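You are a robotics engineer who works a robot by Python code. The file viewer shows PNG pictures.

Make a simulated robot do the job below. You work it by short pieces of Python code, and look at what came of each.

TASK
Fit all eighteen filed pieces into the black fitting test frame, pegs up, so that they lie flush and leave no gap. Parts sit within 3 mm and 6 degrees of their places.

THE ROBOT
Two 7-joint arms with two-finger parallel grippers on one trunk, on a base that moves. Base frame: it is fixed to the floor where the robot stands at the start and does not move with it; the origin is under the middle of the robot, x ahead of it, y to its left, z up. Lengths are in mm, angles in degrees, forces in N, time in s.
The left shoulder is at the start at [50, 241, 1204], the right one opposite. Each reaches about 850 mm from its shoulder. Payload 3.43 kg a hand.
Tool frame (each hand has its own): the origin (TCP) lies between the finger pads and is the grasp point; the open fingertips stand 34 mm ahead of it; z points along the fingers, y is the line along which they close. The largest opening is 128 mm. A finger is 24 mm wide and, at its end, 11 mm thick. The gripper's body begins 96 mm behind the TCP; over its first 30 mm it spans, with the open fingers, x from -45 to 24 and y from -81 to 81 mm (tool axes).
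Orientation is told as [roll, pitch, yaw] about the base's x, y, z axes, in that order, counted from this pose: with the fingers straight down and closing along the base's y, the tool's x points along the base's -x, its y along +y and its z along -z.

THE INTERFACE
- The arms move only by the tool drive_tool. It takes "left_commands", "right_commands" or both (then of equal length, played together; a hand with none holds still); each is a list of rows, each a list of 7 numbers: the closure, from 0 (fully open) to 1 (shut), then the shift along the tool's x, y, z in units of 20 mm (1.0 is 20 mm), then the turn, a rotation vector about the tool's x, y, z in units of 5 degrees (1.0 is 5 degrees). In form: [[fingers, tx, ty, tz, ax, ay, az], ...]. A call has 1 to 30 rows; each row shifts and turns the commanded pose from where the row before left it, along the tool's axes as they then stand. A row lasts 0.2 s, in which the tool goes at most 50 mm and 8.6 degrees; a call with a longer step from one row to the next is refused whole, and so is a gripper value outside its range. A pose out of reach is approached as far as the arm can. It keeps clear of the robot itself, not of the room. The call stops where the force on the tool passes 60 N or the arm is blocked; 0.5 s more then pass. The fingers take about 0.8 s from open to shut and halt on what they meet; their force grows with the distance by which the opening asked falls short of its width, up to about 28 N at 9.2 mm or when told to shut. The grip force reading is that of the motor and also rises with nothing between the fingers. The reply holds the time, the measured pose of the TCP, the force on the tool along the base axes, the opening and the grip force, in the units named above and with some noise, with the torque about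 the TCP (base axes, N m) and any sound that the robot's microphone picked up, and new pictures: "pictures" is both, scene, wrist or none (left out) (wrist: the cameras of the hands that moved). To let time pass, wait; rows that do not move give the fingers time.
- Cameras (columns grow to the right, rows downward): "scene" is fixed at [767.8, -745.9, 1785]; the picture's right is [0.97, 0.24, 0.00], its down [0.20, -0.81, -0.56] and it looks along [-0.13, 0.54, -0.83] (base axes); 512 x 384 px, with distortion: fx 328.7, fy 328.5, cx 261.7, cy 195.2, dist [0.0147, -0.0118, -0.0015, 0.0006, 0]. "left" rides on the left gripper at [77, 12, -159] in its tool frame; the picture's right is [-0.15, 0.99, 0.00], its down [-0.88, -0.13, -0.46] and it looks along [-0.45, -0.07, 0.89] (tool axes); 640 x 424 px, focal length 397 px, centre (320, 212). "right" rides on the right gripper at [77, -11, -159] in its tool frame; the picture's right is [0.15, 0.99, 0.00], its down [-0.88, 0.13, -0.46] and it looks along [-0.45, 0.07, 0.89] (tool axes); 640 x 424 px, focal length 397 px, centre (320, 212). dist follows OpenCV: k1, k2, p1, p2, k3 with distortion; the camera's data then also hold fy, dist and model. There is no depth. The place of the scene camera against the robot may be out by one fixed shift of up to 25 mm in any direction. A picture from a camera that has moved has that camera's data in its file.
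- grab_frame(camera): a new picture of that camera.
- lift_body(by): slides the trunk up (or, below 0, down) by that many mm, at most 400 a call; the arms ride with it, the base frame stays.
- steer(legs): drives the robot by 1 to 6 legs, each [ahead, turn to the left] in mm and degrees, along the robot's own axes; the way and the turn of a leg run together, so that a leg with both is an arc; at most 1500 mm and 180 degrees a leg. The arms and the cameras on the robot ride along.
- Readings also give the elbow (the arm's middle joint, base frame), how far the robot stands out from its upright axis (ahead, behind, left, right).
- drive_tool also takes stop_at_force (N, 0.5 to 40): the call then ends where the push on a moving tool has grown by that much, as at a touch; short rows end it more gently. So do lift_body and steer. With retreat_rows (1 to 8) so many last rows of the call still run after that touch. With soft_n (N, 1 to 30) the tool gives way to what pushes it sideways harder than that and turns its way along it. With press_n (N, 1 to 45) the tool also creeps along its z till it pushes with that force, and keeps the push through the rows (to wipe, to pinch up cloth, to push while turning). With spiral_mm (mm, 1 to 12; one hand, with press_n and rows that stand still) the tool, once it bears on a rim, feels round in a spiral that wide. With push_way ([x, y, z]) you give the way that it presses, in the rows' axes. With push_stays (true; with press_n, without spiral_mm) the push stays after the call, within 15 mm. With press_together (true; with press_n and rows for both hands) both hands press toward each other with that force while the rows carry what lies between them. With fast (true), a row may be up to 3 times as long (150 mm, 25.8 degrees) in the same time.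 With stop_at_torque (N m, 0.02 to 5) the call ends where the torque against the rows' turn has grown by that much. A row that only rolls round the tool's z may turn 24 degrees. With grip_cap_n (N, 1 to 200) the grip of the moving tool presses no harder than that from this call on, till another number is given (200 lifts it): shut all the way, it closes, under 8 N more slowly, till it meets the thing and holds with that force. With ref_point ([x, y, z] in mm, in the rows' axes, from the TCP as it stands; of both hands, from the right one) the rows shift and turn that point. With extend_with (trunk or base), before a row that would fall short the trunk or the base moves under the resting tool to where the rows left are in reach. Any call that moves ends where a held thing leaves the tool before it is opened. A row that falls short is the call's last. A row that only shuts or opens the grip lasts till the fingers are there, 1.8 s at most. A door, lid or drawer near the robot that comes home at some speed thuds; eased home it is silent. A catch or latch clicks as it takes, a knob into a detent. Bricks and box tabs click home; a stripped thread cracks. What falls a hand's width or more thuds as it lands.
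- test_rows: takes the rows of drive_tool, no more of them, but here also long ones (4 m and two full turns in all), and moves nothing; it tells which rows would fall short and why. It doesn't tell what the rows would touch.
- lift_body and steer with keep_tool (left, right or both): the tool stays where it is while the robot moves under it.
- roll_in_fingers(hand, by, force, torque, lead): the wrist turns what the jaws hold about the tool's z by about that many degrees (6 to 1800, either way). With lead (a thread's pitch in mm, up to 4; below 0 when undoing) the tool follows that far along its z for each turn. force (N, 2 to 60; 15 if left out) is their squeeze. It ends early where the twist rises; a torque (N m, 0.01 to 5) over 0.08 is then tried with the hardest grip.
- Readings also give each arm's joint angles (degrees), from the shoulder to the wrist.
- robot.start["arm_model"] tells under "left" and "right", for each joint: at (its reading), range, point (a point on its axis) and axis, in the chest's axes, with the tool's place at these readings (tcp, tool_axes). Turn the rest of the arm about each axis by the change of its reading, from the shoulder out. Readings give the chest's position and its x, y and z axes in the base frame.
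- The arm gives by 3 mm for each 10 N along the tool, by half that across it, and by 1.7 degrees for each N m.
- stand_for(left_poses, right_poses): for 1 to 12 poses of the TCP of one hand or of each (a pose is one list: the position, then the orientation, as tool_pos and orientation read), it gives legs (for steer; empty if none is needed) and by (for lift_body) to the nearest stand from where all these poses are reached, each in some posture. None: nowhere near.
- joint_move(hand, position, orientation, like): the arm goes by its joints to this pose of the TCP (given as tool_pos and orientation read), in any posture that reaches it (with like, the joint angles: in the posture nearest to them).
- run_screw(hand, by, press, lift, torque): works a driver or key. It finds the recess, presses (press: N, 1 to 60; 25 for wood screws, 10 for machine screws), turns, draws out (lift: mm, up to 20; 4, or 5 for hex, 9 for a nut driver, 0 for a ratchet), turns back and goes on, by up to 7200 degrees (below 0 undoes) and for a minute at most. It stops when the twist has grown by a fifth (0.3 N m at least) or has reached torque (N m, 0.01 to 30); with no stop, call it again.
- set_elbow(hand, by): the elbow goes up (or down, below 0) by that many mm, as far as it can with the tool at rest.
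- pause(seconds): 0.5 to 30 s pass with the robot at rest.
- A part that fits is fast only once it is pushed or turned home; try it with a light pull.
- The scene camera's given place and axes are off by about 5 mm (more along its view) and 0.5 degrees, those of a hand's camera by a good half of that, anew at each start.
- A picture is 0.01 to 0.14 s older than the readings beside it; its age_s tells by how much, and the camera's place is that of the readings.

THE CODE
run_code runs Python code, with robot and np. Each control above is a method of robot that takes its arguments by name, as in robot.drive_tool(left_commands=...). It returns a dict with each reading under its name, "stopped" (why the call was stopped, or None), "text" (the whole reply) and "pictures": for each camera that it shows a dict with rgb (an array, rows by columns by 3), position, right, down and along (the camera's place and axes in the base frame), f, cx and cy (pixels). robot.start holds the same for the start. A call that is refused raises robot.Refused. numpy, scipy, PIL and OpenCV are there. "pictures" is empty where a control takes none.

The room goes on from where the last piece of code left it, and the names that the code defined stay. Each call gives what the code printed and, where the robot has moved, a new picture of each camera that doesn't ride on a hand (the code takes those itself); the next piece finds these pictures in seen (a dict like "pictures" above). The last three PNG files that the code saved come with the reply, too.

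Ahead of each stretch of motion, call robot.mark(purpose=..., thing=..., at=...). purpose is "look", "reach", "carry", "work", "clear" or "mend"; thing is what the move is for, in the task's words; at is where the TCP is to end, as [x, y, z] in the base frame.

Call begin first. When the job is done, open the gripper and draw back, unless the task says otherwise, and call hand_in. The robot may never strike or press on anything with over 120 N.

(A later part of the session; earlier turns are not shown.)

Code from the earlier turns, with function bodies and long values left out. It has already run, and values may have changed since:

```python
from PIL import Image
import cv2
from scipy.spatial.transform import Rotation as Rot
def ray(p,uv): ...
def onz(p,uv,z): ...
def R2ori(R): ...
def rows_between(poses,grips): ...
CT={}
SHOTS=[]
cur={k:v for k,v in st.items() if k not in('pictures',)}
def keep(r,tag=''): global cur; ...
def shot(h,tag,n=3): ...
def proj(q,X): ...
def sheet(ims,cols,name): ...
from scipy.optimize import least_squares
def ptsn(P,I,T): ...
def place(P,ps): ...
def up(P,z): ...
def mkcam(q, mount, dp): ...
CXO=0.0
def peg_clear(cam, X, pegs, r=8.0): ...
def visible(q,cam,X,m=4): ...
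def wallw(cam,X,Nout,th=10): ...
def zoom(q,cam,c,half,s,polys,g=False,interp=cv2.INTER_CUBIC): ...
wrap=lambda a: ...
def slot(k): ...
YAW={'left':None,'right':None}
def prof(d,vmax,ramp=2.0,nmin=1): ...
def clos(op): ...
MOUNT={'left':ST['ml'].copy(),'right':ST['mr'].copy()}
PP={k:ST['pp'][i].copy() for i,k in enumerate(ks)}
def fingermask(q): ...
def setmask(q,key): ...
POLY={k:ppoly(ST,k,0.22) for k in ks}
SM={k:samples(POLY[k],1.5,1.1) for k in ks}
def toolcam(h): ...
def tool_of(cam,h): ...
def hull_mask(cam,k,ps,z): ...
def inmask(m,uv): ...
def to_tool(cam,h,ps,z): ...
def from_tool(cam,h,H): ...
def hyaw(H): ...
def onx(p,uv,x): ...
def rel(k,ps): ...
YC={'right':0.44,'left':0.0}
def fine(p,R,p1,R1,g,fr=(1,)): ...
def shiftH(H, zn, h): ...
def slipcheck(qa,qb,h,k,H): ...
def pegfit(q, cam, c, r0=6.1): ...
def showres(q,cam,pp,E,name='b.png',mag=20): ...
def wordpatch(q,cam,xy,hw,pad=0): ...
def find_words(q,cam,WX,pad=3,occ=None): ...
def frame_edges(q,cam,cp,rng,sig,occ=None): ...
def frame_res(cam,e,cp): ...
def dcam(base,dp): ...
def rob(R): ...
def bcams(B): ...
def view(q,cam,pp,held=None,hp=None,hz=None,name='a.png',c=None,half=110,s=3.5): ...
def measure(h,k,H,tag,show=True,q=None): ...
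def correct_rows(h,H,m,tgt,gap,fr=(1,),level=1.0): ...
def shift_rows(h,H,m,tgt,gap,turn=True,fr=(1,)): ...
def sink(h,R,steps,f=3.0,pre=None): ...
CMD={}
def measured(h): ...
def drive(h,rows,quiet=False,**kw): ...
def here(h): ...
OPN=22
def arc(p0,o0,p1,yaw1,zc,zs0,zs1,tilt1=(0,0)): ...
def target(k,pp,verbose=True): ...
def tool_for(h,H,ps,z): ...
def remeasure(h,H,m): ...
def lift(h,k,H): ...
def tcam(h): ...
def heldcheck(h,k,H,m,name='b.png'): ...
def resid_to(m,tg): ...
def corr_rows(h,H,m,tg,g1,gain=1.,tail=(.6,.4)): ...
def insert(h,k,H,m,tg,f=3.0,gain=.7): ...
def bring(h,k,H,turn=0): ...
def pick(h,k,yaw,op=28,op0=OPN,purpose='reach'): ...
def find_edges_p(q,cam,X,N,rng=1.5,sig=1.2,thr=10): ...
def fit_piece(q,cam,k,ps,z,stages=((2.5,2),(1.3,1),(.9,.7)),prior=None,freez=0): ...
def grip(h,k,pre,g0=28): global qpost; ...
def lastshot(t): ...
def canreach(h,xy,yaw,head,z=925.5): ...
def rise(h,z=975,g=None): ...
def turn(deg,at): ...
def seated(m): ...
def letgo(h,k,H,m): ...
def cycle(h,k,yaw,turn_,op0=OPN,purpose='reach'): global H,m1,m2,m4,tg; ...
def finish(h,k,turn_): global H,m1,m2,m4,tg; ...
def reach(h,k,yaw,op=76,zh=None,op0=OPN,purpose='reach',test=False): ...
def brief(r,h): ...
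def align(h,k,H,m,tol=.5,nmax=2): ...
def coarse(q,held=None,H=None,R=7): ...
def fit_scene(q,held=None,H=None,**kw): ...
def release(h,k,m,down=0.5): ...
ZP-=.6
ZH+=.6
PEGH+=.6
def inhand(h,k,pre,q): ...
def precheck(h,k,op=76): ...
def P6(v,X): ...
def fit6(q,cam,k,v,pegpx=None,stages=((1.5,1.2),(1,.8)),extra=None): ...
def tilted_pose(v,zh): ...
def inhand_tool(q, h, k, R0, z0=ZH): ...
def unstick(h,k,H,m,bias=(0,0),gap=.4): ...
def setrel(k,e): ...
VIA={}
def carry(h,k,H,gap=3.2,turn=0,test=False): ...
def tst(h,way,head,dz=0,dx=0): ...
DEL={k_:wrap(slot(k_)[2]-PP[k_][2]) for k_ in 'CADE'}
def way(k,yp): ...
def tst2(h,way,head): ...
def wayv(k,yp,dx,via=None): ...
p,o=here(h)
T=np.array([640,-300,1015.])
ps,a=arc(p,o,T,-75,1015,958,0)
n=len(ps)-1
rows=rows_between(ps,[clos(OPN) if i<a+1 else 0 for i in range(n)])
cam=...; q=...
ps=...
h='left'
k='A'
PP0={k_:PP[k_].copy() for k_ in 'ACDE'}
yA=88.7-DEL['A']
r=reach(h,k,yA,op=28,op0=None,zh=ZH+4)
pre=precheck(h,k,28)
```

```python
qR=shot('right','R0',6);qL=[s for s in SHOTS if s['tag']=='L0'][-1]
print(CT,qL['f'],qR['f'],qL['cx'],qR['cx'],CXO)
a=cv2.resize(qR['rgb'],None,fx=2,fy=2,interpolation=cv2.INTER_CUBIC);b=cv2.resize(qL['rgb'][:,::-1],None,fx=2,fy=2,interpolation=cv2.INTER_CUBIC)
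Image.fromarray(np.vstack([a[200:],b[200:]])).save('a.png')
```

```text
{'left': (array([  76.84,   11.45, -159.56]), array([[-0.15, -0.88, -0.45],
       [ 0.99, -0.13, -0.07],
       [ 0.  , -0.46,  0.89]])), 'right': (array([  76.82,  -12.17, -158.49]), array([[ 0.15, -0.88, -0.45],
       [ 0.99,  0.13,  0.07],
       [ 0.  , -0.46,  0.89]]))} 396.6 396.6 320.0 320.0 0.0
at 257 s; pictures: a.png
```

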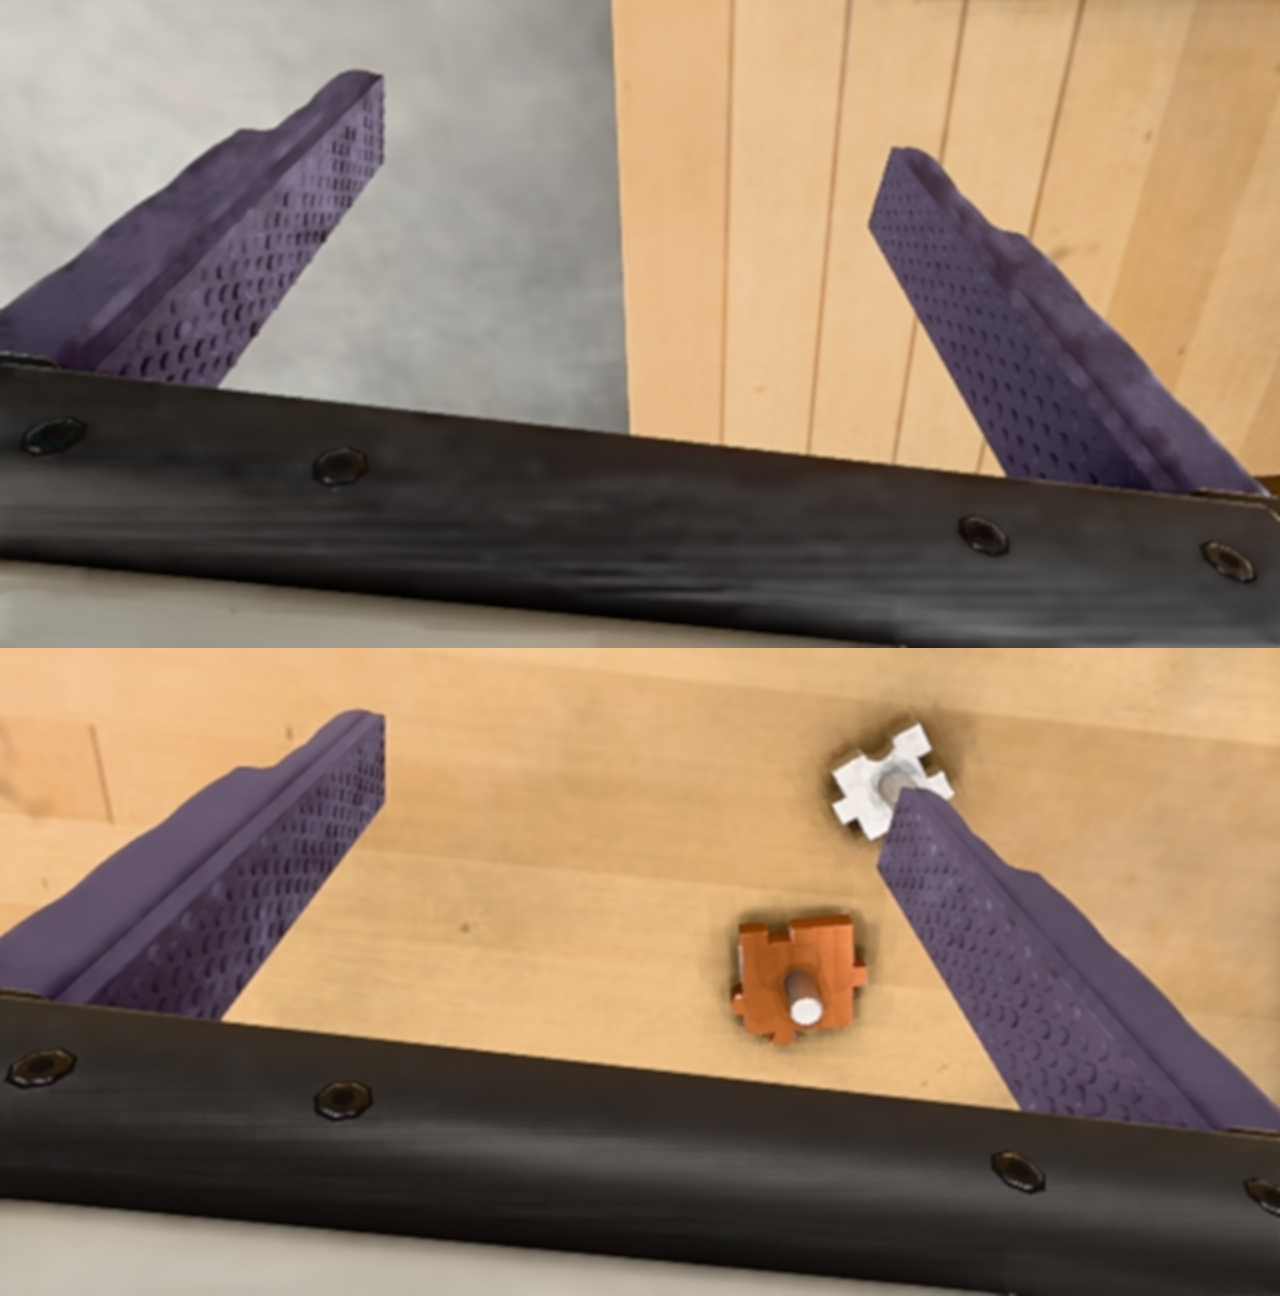

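```python
from scipy.ndimage import map_coordinates,gaussian_filter,gaussian_filter1d
def sil(img):
    L=img.sum(2);f=((img[...,2]>img[...,1]*1.1)&(img[...,0]>img[...,1]*.98)&(L>70)&(L<480)).astype(np.uint8)
    f=cv2.morphologyEx(f,cv2.MORPH_CLOSE,np.ones((5,5)));f=cv2.morphologyEx(f,cv2.MORPH_OPEN,np.ones((3,3)))
    cs,_=cv2.findContours(f,cv2.RETR_EXTERNAL,cv2.CHAIN_APPROX_NONE);out=[]
    for c in sorted(cs,key=cv2.contourArea)[-2:]:
        P=gaussian_filter1d(c[:,0].astype(float),2,axis=0,mode='wrap');T=np.roll(P,-2,0)-np.roll(P,2,0);N=np.c_[T[:,1],-T[:,0]];N/=np.linalg.norm(N,axis=1)[:,None]+1e-9
        ts=np.arange(-3,3.01,.1);S=P[:,None]+ts[None,:,None]*N[:,None]
        g=np.abs(gaussian_filter1d(map_coordinates(img[...,1],[S[...,1],S[...,0]],order=3,mode='nearest'),4,axis=1,order=1))
        P=P+ts[g.argmax(1)][:,None]*N;ok=(P[:,1]<262+P[:,0]*.11)&(P[:,0]>8)&(P[:,0]<630)
        out.append((P[ok],N[ok]))
    return sorted(out,key=lambda t:t[0][:,0].mean())
sR=sil(qR['img']);imL=qL['img'][:,::-1].copy();sL=sil(imL)
cR=tcam('right');o=cR['position'];X3=[];NR=[]
for (P,N),sg in zip(sR,(-1,1)):
    d=ray(cR,P);A=o+d*((sg*63.9-o[1])/d[:,1])[:,None];Bq=o+d*((12-o[0])/d[:,0])[:,None]
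    inner=A[:,0]<12;X3.append(np.where(inner[:,None],A,Bq));NR.append(N)
    print(sg,len(P),inner.sum(),'tip z',X3[-1][:,2].max(),'inner x',np.percentile(A[inner,0],[10,40]))
X3=np.vstack(X3);PL=np.vstack([s[0] for s in sL]);NL=np.vstack([s[1] for s in sL])
scr=[(27,318),(170,333),(492,368),(613,380)];SX=[];SU=[]
gR=gaussian_filter(qR['img'].mean(2),.6);gL=gaussian_filter(imL.mean(2),.6)
for u,v in scr[:3]:
    t=gR[v-12:v+13,u-16:u+17].astype(np.float32);x0=max(u-28,0);w=gL[v-26:v+20,x0:u+42].astype(np.float32)
    c=cv2.matchTemplate(cv2.resize(w,None,fx=4,fy=4,interpolation=cv2.INTER_CUBIC),cv2.resize(t,None,fx=4,fy=4,interpolation=cv2.INTER_CUBIC),cv2.TM_CCOEFF_NORMED);_,mx,_,l=cv2.minMaxLoc(c)
    ul=np.array([x0+l[0]/4+16,v-26+l[1]/4+12]);d=ray(cR,np.array([[u,v]],float))[0];SX.append(o+d*(24-o[0])/d[0]);SU.append(ul);print((u,v),ul,mx,SX[-1])
SX=np.array(SX);SU=np.array(SU)
from scipy.spatial import cKDTree
tree=cKDTree(PL)
def camL(mt):
    t,Rc=CT['left'];Rc=Rc@Rot.from_rotvec(mt[3:],degrees=True).as_matrix()
    return dict(position=t+mt[:3],right=Rc[:,0],down=Rc[:,1],along=Rc[:,2],f=396.6,cx=319.5,cy=211.5)
def pm(mt,X):
    uv=proj(camL(mt),X*[1,-1,1]);return np.c_[639-uv[:,0],uv[:,1]]
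def fitL(ws,prior):
    mt=MOUNT['left'].copy()
    for it in range(6):
        dd,ii=tree.query(pm(mt,X3));ok=dd<(6 if it<2 else 2)
        f=lambda v:np.r_[((pm(v,X3[ok])-PL[ii[ok]])*NL[ii[ok]]).sum(1)*.3,ws*(pm(v,SX)-SU).ravel(),(v-MOUNT['left'])/prior*.2]
        s=least_squares(f,mt,loss='soft_l1',f_scale=.2);mt=s.x
    return mt,np.median(np.abs(s.fun[:ok.sum()]))/.3,(pm(mt,SX)-SU).ravel()
for ws,pr in ((0,np.array([3,3,3,.05,.05,.05])),(0,np.array([3,3,3,1,1,1])),(1,np.array([3,3,3,1,1,1])),(3,np.array([3,3,3,1,1,1]))): print(*fitL(ws,pr))
print(MOUNT['left'])
for q_,c_,nm in ((pre['q'],pre['cam'],'A'),):
    print(fit_piece(q_,c_,nm,pre['ps'],ZP,stages=((1.2,.9),(.9,.7)),freez=5)[0],{a:b for a,b in fit_piece(q_,c_,nm,pre['ps'],ZP,stages=((1.2,.9),(.9,.7)),freez=5)[1].items() if a!='uv'})
```

```text
-1 319 135 tip z 29.623096561950973 inner x [-10.26 -10.11]
1 324 141 tip z 31.39553301346899 inner x [-11.03 -10.98]
(27, 318) [ 20.75 309.75] 0.7229650020599365 [  24.    -52.73 -109.13]
(170, 333) [171.25 325.5 ] 0.832367479801178 [  24.    -29.3  -108.97]
(492, 368) [509.75 362.  ] 0.8450039625167847 [  24.     28.24 -108.85]
[-4.28  0.73  1.42  0.26 -0.08 -0.05] 0.1089363943478079 [-1.13 -0.29 -0.73 -0.44 -0.5  -0.68]
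[-4.27  0.89  1.48  0.25 -0.12 -0.04] 0.10364922918818428 [-0.78 -0.06 -0.21 -0.19  0.05 -0.42]
[-4.22  0.94  1.49  0.22 -0.13 -0.03] 0.10435261324682149 [-0.52  0.05  0.03 -0.07  0.15 -0.29]
[-4.17  0.93  1.49  0.2  -0.12 -0.01] 0.11544478334650675 [-0.4   0.06  0.04 -0.03  0.02 -0.15]
[-1.04  1.64  1.4   0.34  0.02 -0.36]
[569.41 287.7  169.12] {'n': 75, 'mad': 0.08652729814312163, 'dz': np.float64(4.043349332026168)}
at 257 s; pictures: none, as the robot has not moved
```

```python
MOUNTL0=MOUNT['left'].copy();MOUNT['left']=np.array([-4.22,.94,1.49,.22,-.13,-.03])
camq=mkcam(qL,MOUNT['left'],np.zeros(6));ims=[]
for k_ in 'DC':
    for fz in (0,10):
        ps,inf=fit_piece(qL,camq,k_,PP[k_]+[2.5,-.5,0],ZP,stages=((3,2),(2,1.5),(1.2,1),(.9,.7)),freez=fz);print(k_,ps-PP[k_],inf['n'],'%.3f %.2f'%(inf['mad'],inf['dz']))
        if not fz: ims.append(zoom(qL,camq,[*ps[:2],ZP],45,7,[up(place(POLY[k_],ps),ZP)]))
qq=pre['q'];cq=mkcam(qq,MOUNT['left'],np.zeros(6))
for fz in (0,10):
    ps,inf=fit_piece(qq,cq,'A',pre['ps']+[3,0,0],ZP,stages=((2,1.5),(1.2,1),(.9,.7)),freez=fz);print('A',ps-PP['A'],inf['n'],'%.3f %.2f'%(inf['mad'],inf['dz']),to_tool(cq,'left',ps,ZP+inf['dz'])[0])
    ims.append(zoom(qq,cq,[*ps[:2],ZP],63,5,[up(place(POLY['A'],ps),ZP+inf['dz'])]))
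print([i.shape for i in ims]);sheet(ims,2,'a.png')
# right-hand pre pictures for comparison
for s_ in SHOTS:
    if s_['tag'].startswith('pre') and s_['hand']=='right' and s_['tag'][3] in 'HMLJQBP':
        k_=s_['tag'][3];c_=mkcam(s_,MOUNT['right'],np.zeros(6));p_,R_=tool_of(c_,'right')
        ps,inf=fit_piece(s_,c_,k_,np.r_[p_[:2],PP[k_][2]],ZP,stages=((2.5,2),(2,1.5),(1.2,1),(.9,.7)),freez=10);print(k_,inf['n'],'%.3f %.2f'%(inf['mad'],inf['dz']))
print(PEGH)
```

```text
D [ 2.92 -2.09 -0.6 ] 121 0.171 0.00
D [ 2.23 -1.63 -0.57] 120 0.157 1.13
C [ 2.31 -1.01 -0.69] 88 0.071 0.00
C [ 2.2  -0.89 -0.71] 88 0.073 0.35
A [ 3.96  0.29 -0.32] 76 0.289 0.00 [-3.04  0.73 38.73]
A [ 2.73  0.96 -0.34] 74 0.086 4.27 [-1.72  1.15 34.45]
[(630, 630, 3), (630, 630, 3), (630, 630, 3), (630, 630, 3)]
B 47 0.269 14.28
P 51 0.045 1.17
H 87 0.069 2.14
M 83 0.071 0.97
L 74 0.079 1.53
J 64 0.081 1.71
Q 106 0.152 1.12
21.400000000000002
at 257 s; pictures: a.png
```

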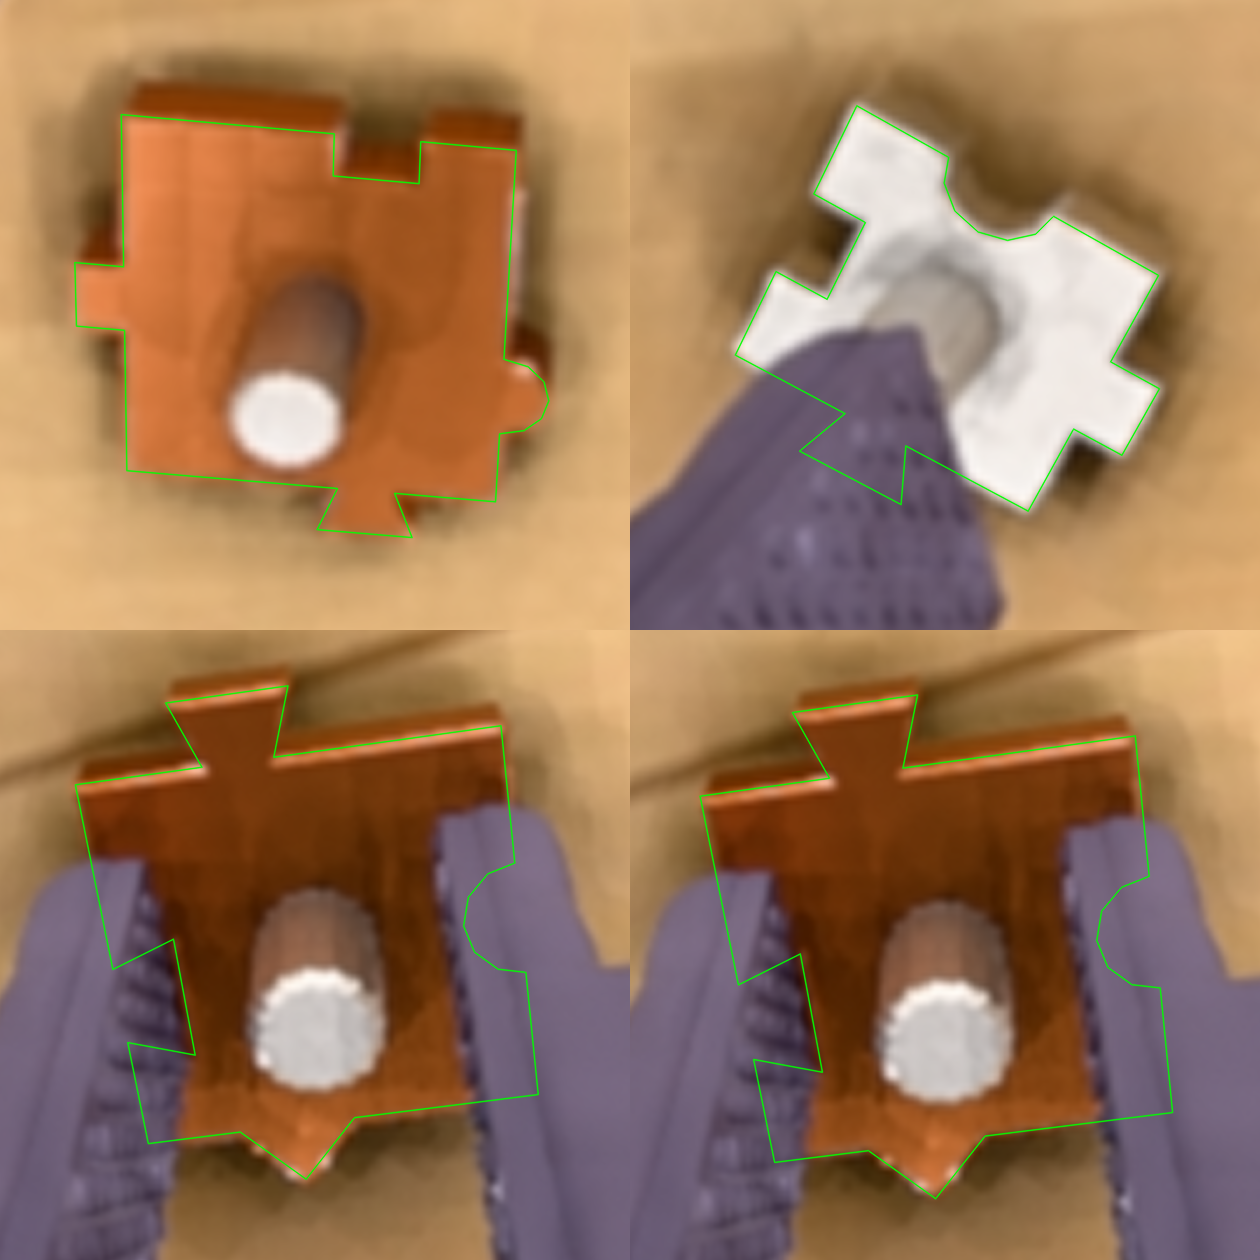

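```python
def fit_dil(q,cam,k,ps,z,stages=((1.2,.9),(.9,.7)),prior=np.array([3,3,.6]),dsig=.35):
    ps=np.array(ps,float);ps0=ps.copy();dl=.1
    for rng,sig in stages:
        Y,N=ptsn(place(POLY[k],ps),*SM[k]);X=up(Y+dl*N,z);ww=wallw(cam,X,N)
        ok=visible(q,cam,X,3.5)&((ww<.3)|(ww>1.8))&peg_clear(cam,X,[(ps[0],ps[1],z,z+PEGH)],7.6)
        idx=np.where(ok)[0];d,g,o=find_edges_p(q,cam,X[idx],N[idx],rng,sig);idx=idx[o];w=np.minimum(g[o]/30,1)**.5
        W=onz(cam,proj(cam,X[idx]+up(N[idx]*d[o,None],0)),z)[:,:2]
        def f(v):
            Y,N=ptsn(place(POLY[k],v[:3]),SM[k][0][idx],SM[k][1][idx])
            return np.r_[(((W-Y)*N).sum(1)-v[3])*w,.15*(v[:3]-ps0)/prior,.15*(v[3]-.1)/dsig]
        s=least_squares(f,np.r_[ps,dl],loss='soft_l1',f_scale=.15);ps,dl=s.x[:3],s.x[3]
    return ps,dict(n=len(idx),mad=float(np.median(np.abs(s.fun[:-4]))),dl=dl)
def inhand(h,k,pre,q):
    cam=mkcam(q,MOUNT[h],np.zeros(6));p,R=tool_of(cam,h);zr=p[2]-ZP
    ps=np.r_[(p+R@[0,YC[h],zr])[:2],pre['ps'][2]]
    ps,inf=fit_piece(q,cam,k,ps,ZP,stages=((2.2,1.8),(1.2,.9),(.9,.7)),prior=np.array([2,.3,.3]),freez=3);zs=zr-inf['dz']+1.3
    zz=np.array([zr,zs,ZH]);zn=.7*np.median(zz)+.15*(zr+ZH);H_=shiftH(to_tool(cam,h,ps,ZP+inf['dz']),zn,h);p0,z=from_tool(cam,h,H_)
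    ps,inf=fit_dil(q,cam,k,p0,z);H_=to_tool(cam,h,ps,z)
    print('post turned %.2f'%wrap(ps[2]-pre['ps'][2]),inf['n'],'mad %.2f dil %.2f'%(inf['mad'],inf['dl']),'heights',zz,'in hand',H_[0],'%.2f'%hyaw(H_),'tilt',R2ori(R)[:2],'peg',pegfit(q,tcam(h),H_[0]+H_[1]@[0,0,PEGH]))
    sheet([zoom(pre['q'],pre['cam'],[*pre['ps'][:2],ZP],70,5,[up(place(POLY[k],pre['ps']),ZP)]),zoom(q,cam,[*ps[:2],ZP],70,5,[up(place(POLY[k],ps),z)])],2,'c.png')
    return H_
def precheck(h,k,op=76):
    q=shot(h,'pre'+k,4);setmask(q,op);cam=mkcam(q,MOUNT[h],np.zeros(6));best=None
    for d in [(0,0),(2,0),(-2,0),(0,2),(0,-2)]:
        ps,inf=fit_piece(q,cam,k,PP[k]+[*d,0],ZP,stages=((2.2,1.8),(1.3,1)),prior=np.array([10,10,.4]));ps,inf=fit_dil(q,cam,k,ps,ZP);sc_=inf['n']/(inf['mad']+.15)
        if best is None or sc_>best[0]: best=(sc_,ps,inf)
    _,ps,inf=best;Hp=to_tool(cam,h,ps,ZP)
    print('pre',ps,'vs survey',ps-PP[k],inf['n'],'mad %.2f dil %.2f'%(inf['mad'],inf['dl']),'in hand',Hp[0],'%.2f'%hyaw(Hp),R2ori(tool_of(cam,h)[1]))
    return dict(q=q,cam=cam,ps=ps,H=Hp,inf=inf)
PP['A']=PP0['A']+[3,.3,-.3]
for k_ in 'CDE': PP[k_]=PP0[k_]+[2.1,-1.2,-.4]
YC['left']=0.2
h='left';k='A';pre=precheck(h,k,28)
if pre['inf']['mad']<.2 and np.abs(pre['H'][0][:2]).max()<4:
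    H=grip(h,k,pre,28)
```

```text
pre [574.15 285.33 168.64] vs survey [ 1.28  0.09 -0.17] 74 mad 0.11 dil 0.46 in hand [-3.34  0.89 38.73] 0.50 [ -0.09  -0.25 -10.86]
   lag [-0.42  2.64 -1.74] [-0.16 -0.16 -0.13]
t 259.0  [573.0, 287.6, 923.4] [-0.1, -0.1, -11.0] F [0.9, 0.6, 0.5] open 12.4 J [90, 97, -101, 141, -99, 83, -133]
post turned 0.50 73 mad 0.10 dil 0.18 heights [32.18 32.1  34.2 ] in hand [ 0.74  0.37 32.49] -0.11 tilt [-0.04 -0.19] peg [0.5  0.03 6.11]
at 259 s; pictures: scene, c.png
```

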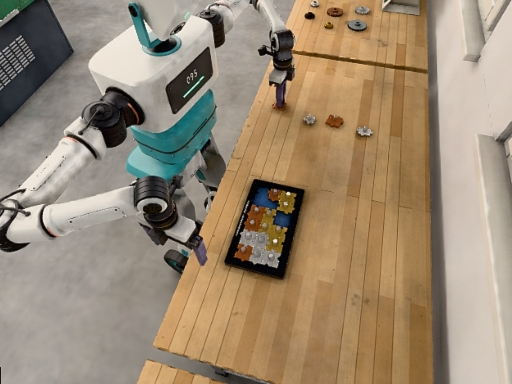

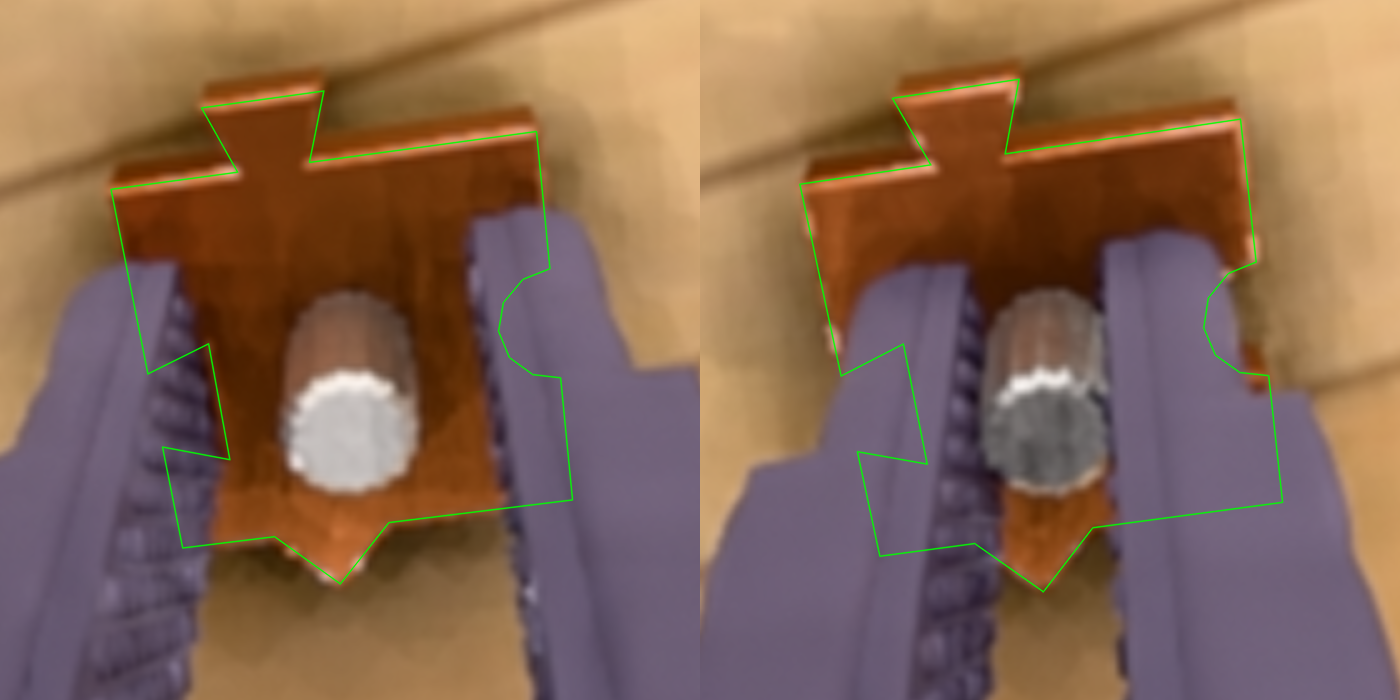

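```python
VIA['A']=[(615,170),(620,0)]
m1=bring('left','A',H,turn=DEL['A'])
if m1:
    tg,gf=target('A',m1['pp']);print(resid_to(m1,tg),gf(m1['p0']))
```

```text
lag [ 0.17  0.91 -0.9 ] [-0.13 -0.13 -0.1 ]
t 260.8  [573.5, 286.4, 971.1] [-0.1, -0.1, -11.0] F [-0.8, -0.3, -1.6] open 12.4 J [94, 98, -93, 142, -89, 91, -134]
   lag [ 2.3  -0.46 -1.69] [ 0.1  -0.1   0.14]
t 264.6  [611.5, -146.6, 943.2] [-0.1, -0.1, 88.8] F [-0.3, 0.3, -1.9] open 12.4 J [90, 4, -95, 91, -90, 86, 9]
hov dp [-0.4   0.3   0.54 -0.05 -0.03  0.15] | over rim 2.34 | held [0.2  1.8  0.39] peg moved [-0.23  0.78] tool [ 611.09 -146.36  944.03] [-0.1  -0.02 88.95]
   floor(16 -0.03 0.04) occl(4 -0.53 0.62) outh(82 -0.02 0.12) H(42 -0.01 0.13) M(63 -0.01 0.08) L(30 -0.01 0.10) J(61 -0.02 0.08) Q(54 -0.03 0.09)
   H[0.53 0.25 0.33] M[-0.34  0.24 -0.12] L[-0.3  -0.27  0.21] J[-0.07  0.52  0.29] Q[ 0.35  0.48 -0.34]
   refit in hand [ 0.09  0.02 -0.  ] -0.28 73 0.12
target A [ 0.04 -0.13  0.08] least gap 0.31
[-0.16 -1.93 -0.3 ] -1.640512495771031
at 265 s; pictures: scene, a.png, b.png
```

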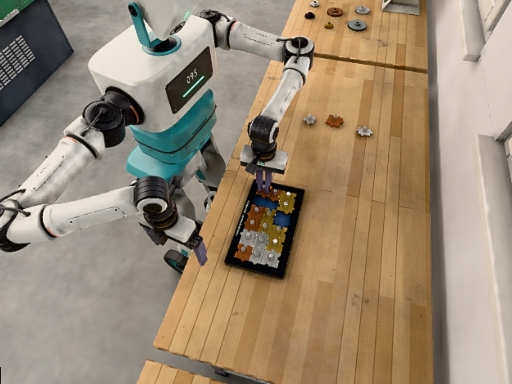

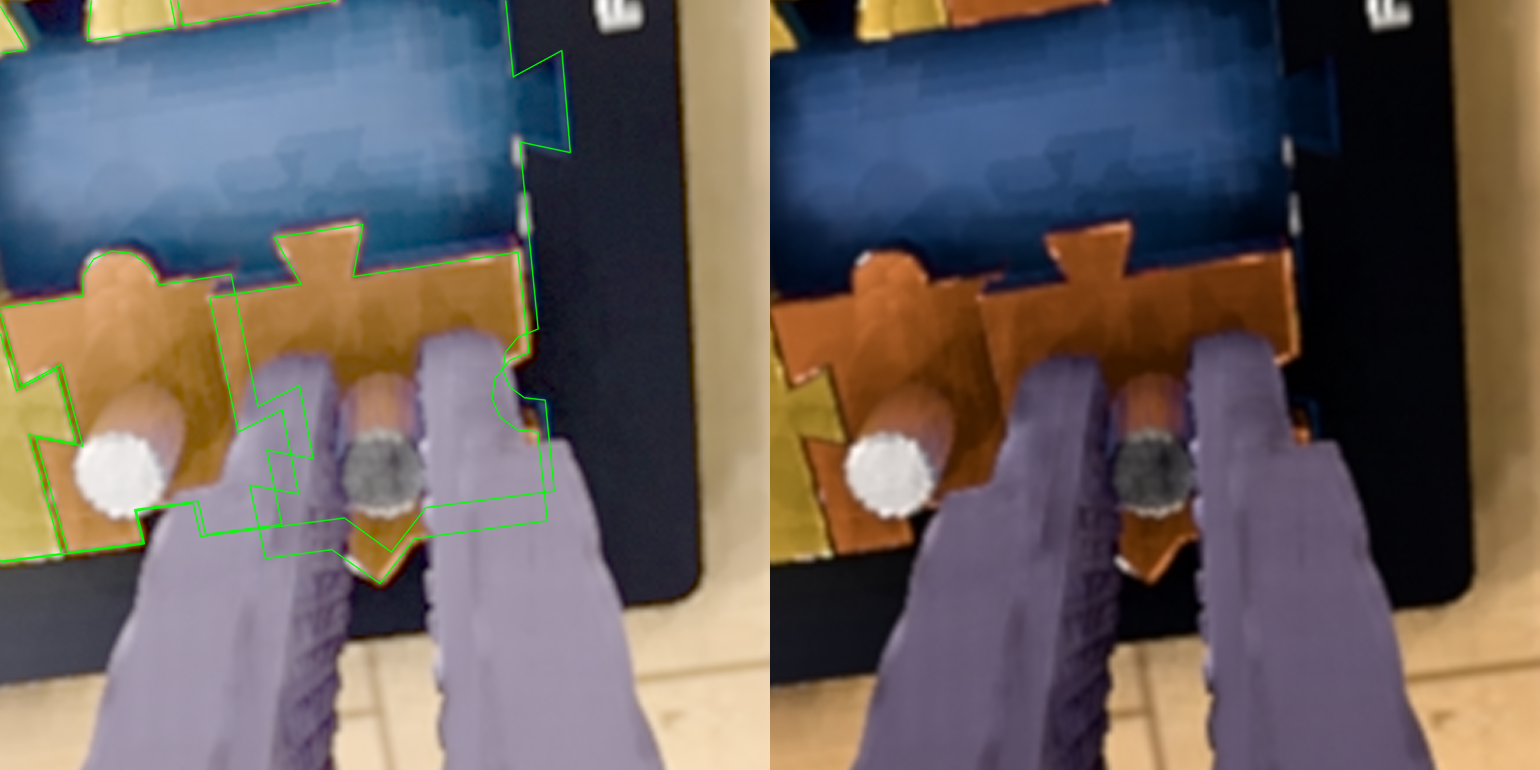

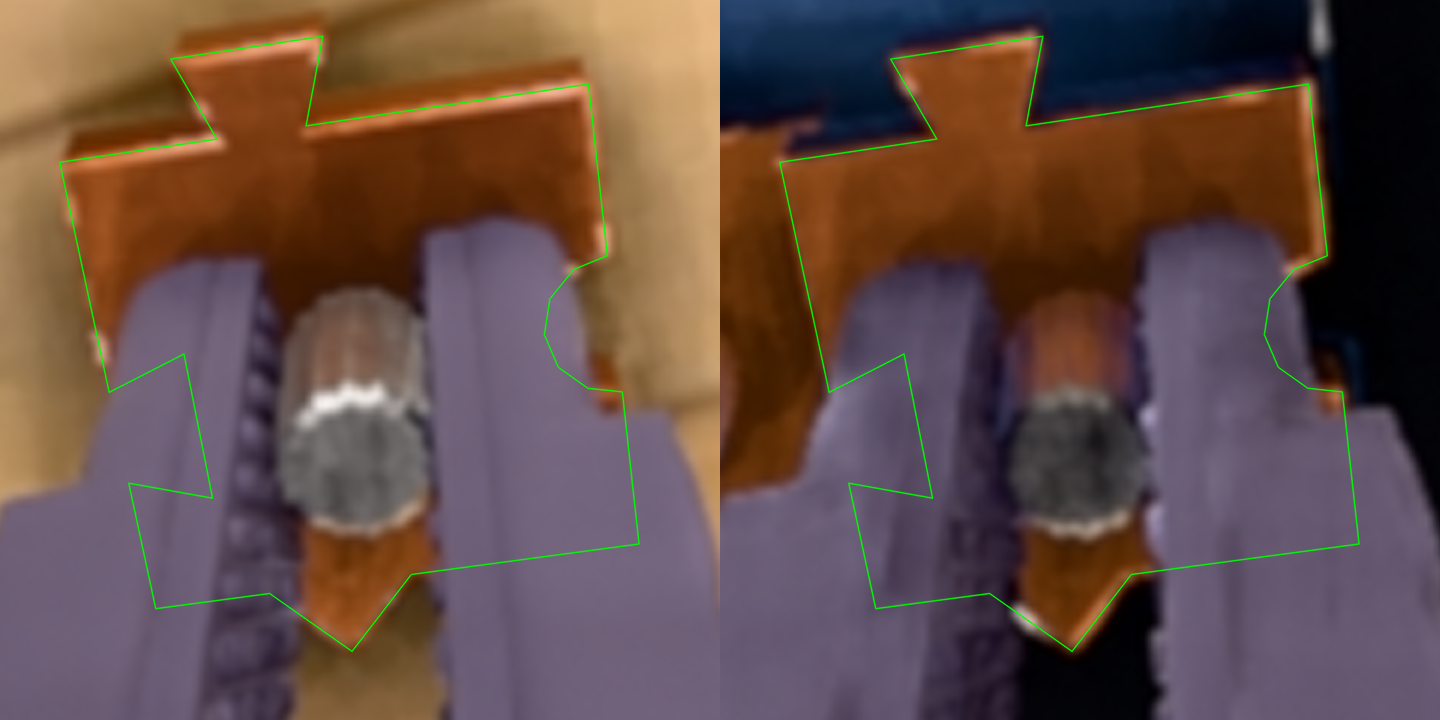

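```python
h='left';k='A'
def blendH(h,k,H,m,w=.5):
    p1,inf=fit_dil(m['q'],m['cam'],k,m['p0'],m['z']);p1=m['p0']+w*(p1-m['p0']);H2=to_tool(m['cam'],h,p1,m['z'])
    print('   blend',H2[0]-H[0],'%.2f'%wrap(hyaw(H2)-hyaw(H)),inf);remeasure(h,H2,m);return H2
H=blendH(h,k,H,m1)
m2,tg=align(h,k,H,m1,tol=.5)
if np.linalg.norm(resid_to(m2,tg)[:2])<.8:
    r=insert(h,k,H,m2,tg);m4=measure(h,k,H,'seat');print(seated(m4))
```

```text
blend [ 0.   -0.01  0.  ] -0.06 {'n': 73, 'mad': 0.0823192933527539, 'dl': np.float64(0.1006351708723336)}
target A [ 0.04 -0.13  0.08] least gap 0.31
   off by [-0.17 -1.94 -0.36] least gap now -1.67
t 265.3  [609.2, -145.6, 943.7] [-0.1, -0.1, 88.8] F [0.6, 0.1, -1.6] open 12.4 J [90, 4, -95, 91, -90, 85, 9]
cor dp [-0.44 -0.25 -0.19 -0.09  0.02  0.2 ] | over rim 1.41 | held [-0.03 -0.44  0.4 ] peg moved [-0.13  0.76] tool [ 608.87 -146.06  943.1 ] [-0.06  0.02 88.91]
   floor(16 -0.04 0.06) occl(4 -0.61 0.61) outh(81 0.02 0.12) H(42 -0.02 0.09) M(63 -0.00 0.06) L(33 -0.00 0.10) J(61 -0.01 0.09) Q(54 -0.09 0.14)
   H[0.49 0.22 0.32] M[-0.35  0.29 -0.1 ] L[-0.36 -0.24  0.26] J[-0.08  0.57  0.33] Q[ 0.49  0.44 -0.31]
   off by [ 0.06  0.33 -0.29] least gap now -0.09
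t 268.2 stopped in row 12 (left hand): the force on the tool changed by as much as  [608.8, -144.9, 933.0] [-0.1, -0.1, 88.0] F [0.4, -0.2, -1.7] open 12.4 J [89, 4, -96, 91, -91, 84, 9]
seat dp [ 0.51 -0.6   0.05 -0.09 -0.01  0.28] | over rim -9.54 | held [-0.17 -0.22 -0.14] peg moved [-0.18  0.65] tool [ 609.1  -145.93  932.15] [-0.07  0.01 88.36]
   floor(16 -0.03 0.03) occl(4 -0.54 0.54) outh(78 0.01 0.12) H(42 -0.01 0.07) M(63 0.00 0.04) L(33 0.02 0.13) J(62 -0.03 0.09) Q(53 -0.05 0.13)
   H[0.48 0.2  0.38] M[-0.33  0.29 -0.11] L[-0.31 -0.24  0.12] J[-0.1   0.57  0.26] Q[ 0.39  0.36 -0.35]
True
at 268 s; pictures: scene, a.png
```

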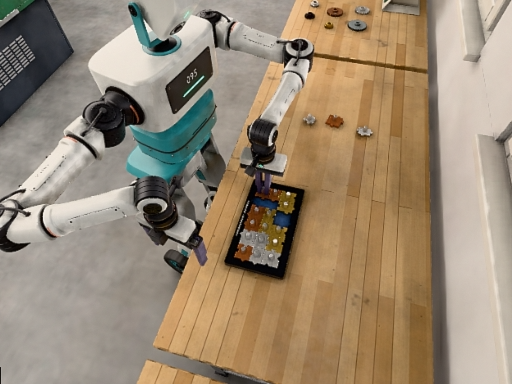

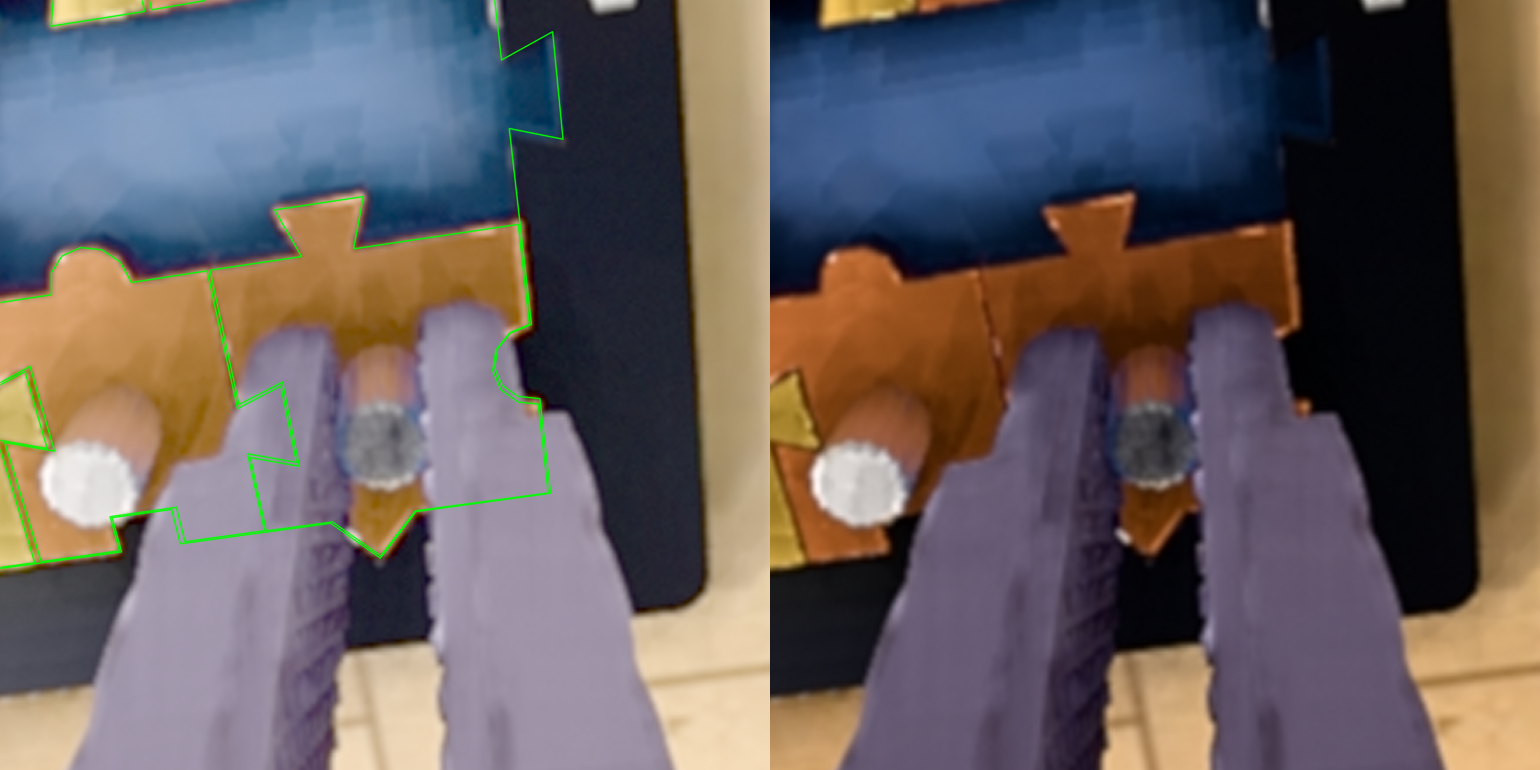

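```python
letgo('left','A',H,m4)
DEL={k_:wrap(slot(k_)[2]-PP[k_][2]) for k_ in 'CDE'}
h='left';k='C';m1=None
H=pick(h,k,88.7-DEL[k])
if H is not None and 11<cur[h+'_opening']<13.2:
    m1=bring(h,k,H,turn=DEL[k])
    if m1: tg,gf=target(k,m1['pp']);print(resid_to(m1,tg),gf(m1['p0']))
```

```text
t 269.0  [608.9, -145.0, 932.5] [-0.1, -0.1, 88.0] F [0.5, 0.5, 0.9] open 22.3 J [89, 4, -96, 91, -91, 84, 9]
released A [-0.17 -0.22 -0.14] -> [-0.1  -0.26 -0.08] dp [ 0.47 -0.71  0.12]
    O[-0.61 -0.1  -0.45] K[-0.4  -0.42 -0.33] R[-0.41 -0.02 -0.11] G[-0.3  -0.35 -0.1 ] F[-0.52 -0.03  0.01] N[0.1 0.2 0. ] B[ 0.02  0.11 -0.02] P[ 0.1 -0.1  0. ] I[ 0.2  -0.05 -0.26] H[0.52 0.16 0.32] M[-0.27  0.31 -0.21] L[-0.26 -0.28  0.03] J[-0.    0.58  0.23] Q[ 0.57  0.34 -0.31] A[-0.1  -0.26 -0.08]
   lag [-2.08 -0.24  0.24] [-0.01  0.14  0.29]
t 273.3  [698.5, 231.2, 929.2] [0.1, -0.1, 140.6] F [0.2, 0.0, 1.0] open 28.1 J [87, 72, -95, 116, -94, 84, 19]
pre [699.46 232.41 -39.76] vs survey [-1.12  0.97 -0.04] 64 mad 0.08 dil 0.22 in hand [-0.55 -2.   37.6 ] 0.37 [  0.14  -0.1  140.62]
   lag [-0.89 -1.52 -0.4 ] [-0.11  0.26  0.23]
t 274.8  [700.2, 231.9, 925.2] [0.2, -0.1, 140.6] F [0.0, 0.8, -0.9] open 12.2 J [87, 72, -95, 115, -94, 83, 18]
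post turned 0.25 50 mad 0.06 dil 0.17 heights [33.78 33.19 34.2 ] in hand [-0.43  0.22 33.84] 0.20 tilt [ 0.19 -0.03] peg [-1.2 -0.1  5.8]
   lag [0.19 0.58 0.1 ] [-0.02  0.28  0.19]
t 276.7  [701.1, 233.7, 972.1] [0.2, -0.2, 140.6] F [-0.8, -0.3, -1.2] open 12.2 J [92, 72, -93, 116, -90, 89, 18]
   lag [-0.27 -0.69 -1.24] [-0.2   0.2   0.01]
t 280.4  [648.2, -187.1, 945.0] [0.2, 0.2, 89.4] F [-0.4, 0.0, -0.8] open 12.2 J [89, -3, -94, 74, -90, 86, 0]
hov dp [ 0.12 -0.71 -0.08 -0.02 -0.01  0.23] | over rim 2.01 | held [ 1.73 -0.66  0.82] peg moved [1.36 0.57] tool [ 647.66 -187.81  945.05] [ 0.13  0.16 89.68]
   floor(38 -0.01 0.07) occl(4 0.18 0.34) outh(94 0.03 0.15) w1(-0.18,-0.06) I(52 -0.08 0.11) H(73 -0.01 0.06) M(33 -0.05 0.06) L(6 -0.08 0.08) J(63 -0.00 0.10) Q(38 0.05 0.13) A(70 0.01 0.12)
   I[ 0.34 -0.24 -0.25] H[0.47 0.26 0.17] M[-0.32  0.12 -0.15] L[-0.22 -0.28  0.02] J[0.08 0.44 0.25] Q[ 0.56  0.42 -0.46] A[-0.1  -0.2  -0.07]
   refit in hand [0.13 0.02 0.  ] 0.16 51 0.09
target C [0.25 0.22 0.58] least gap 0.20
[-1.48  0.88 -0.23] -1.0643336619999144
at 280 s; pictures: scene, c.png, a.png, b.png
```

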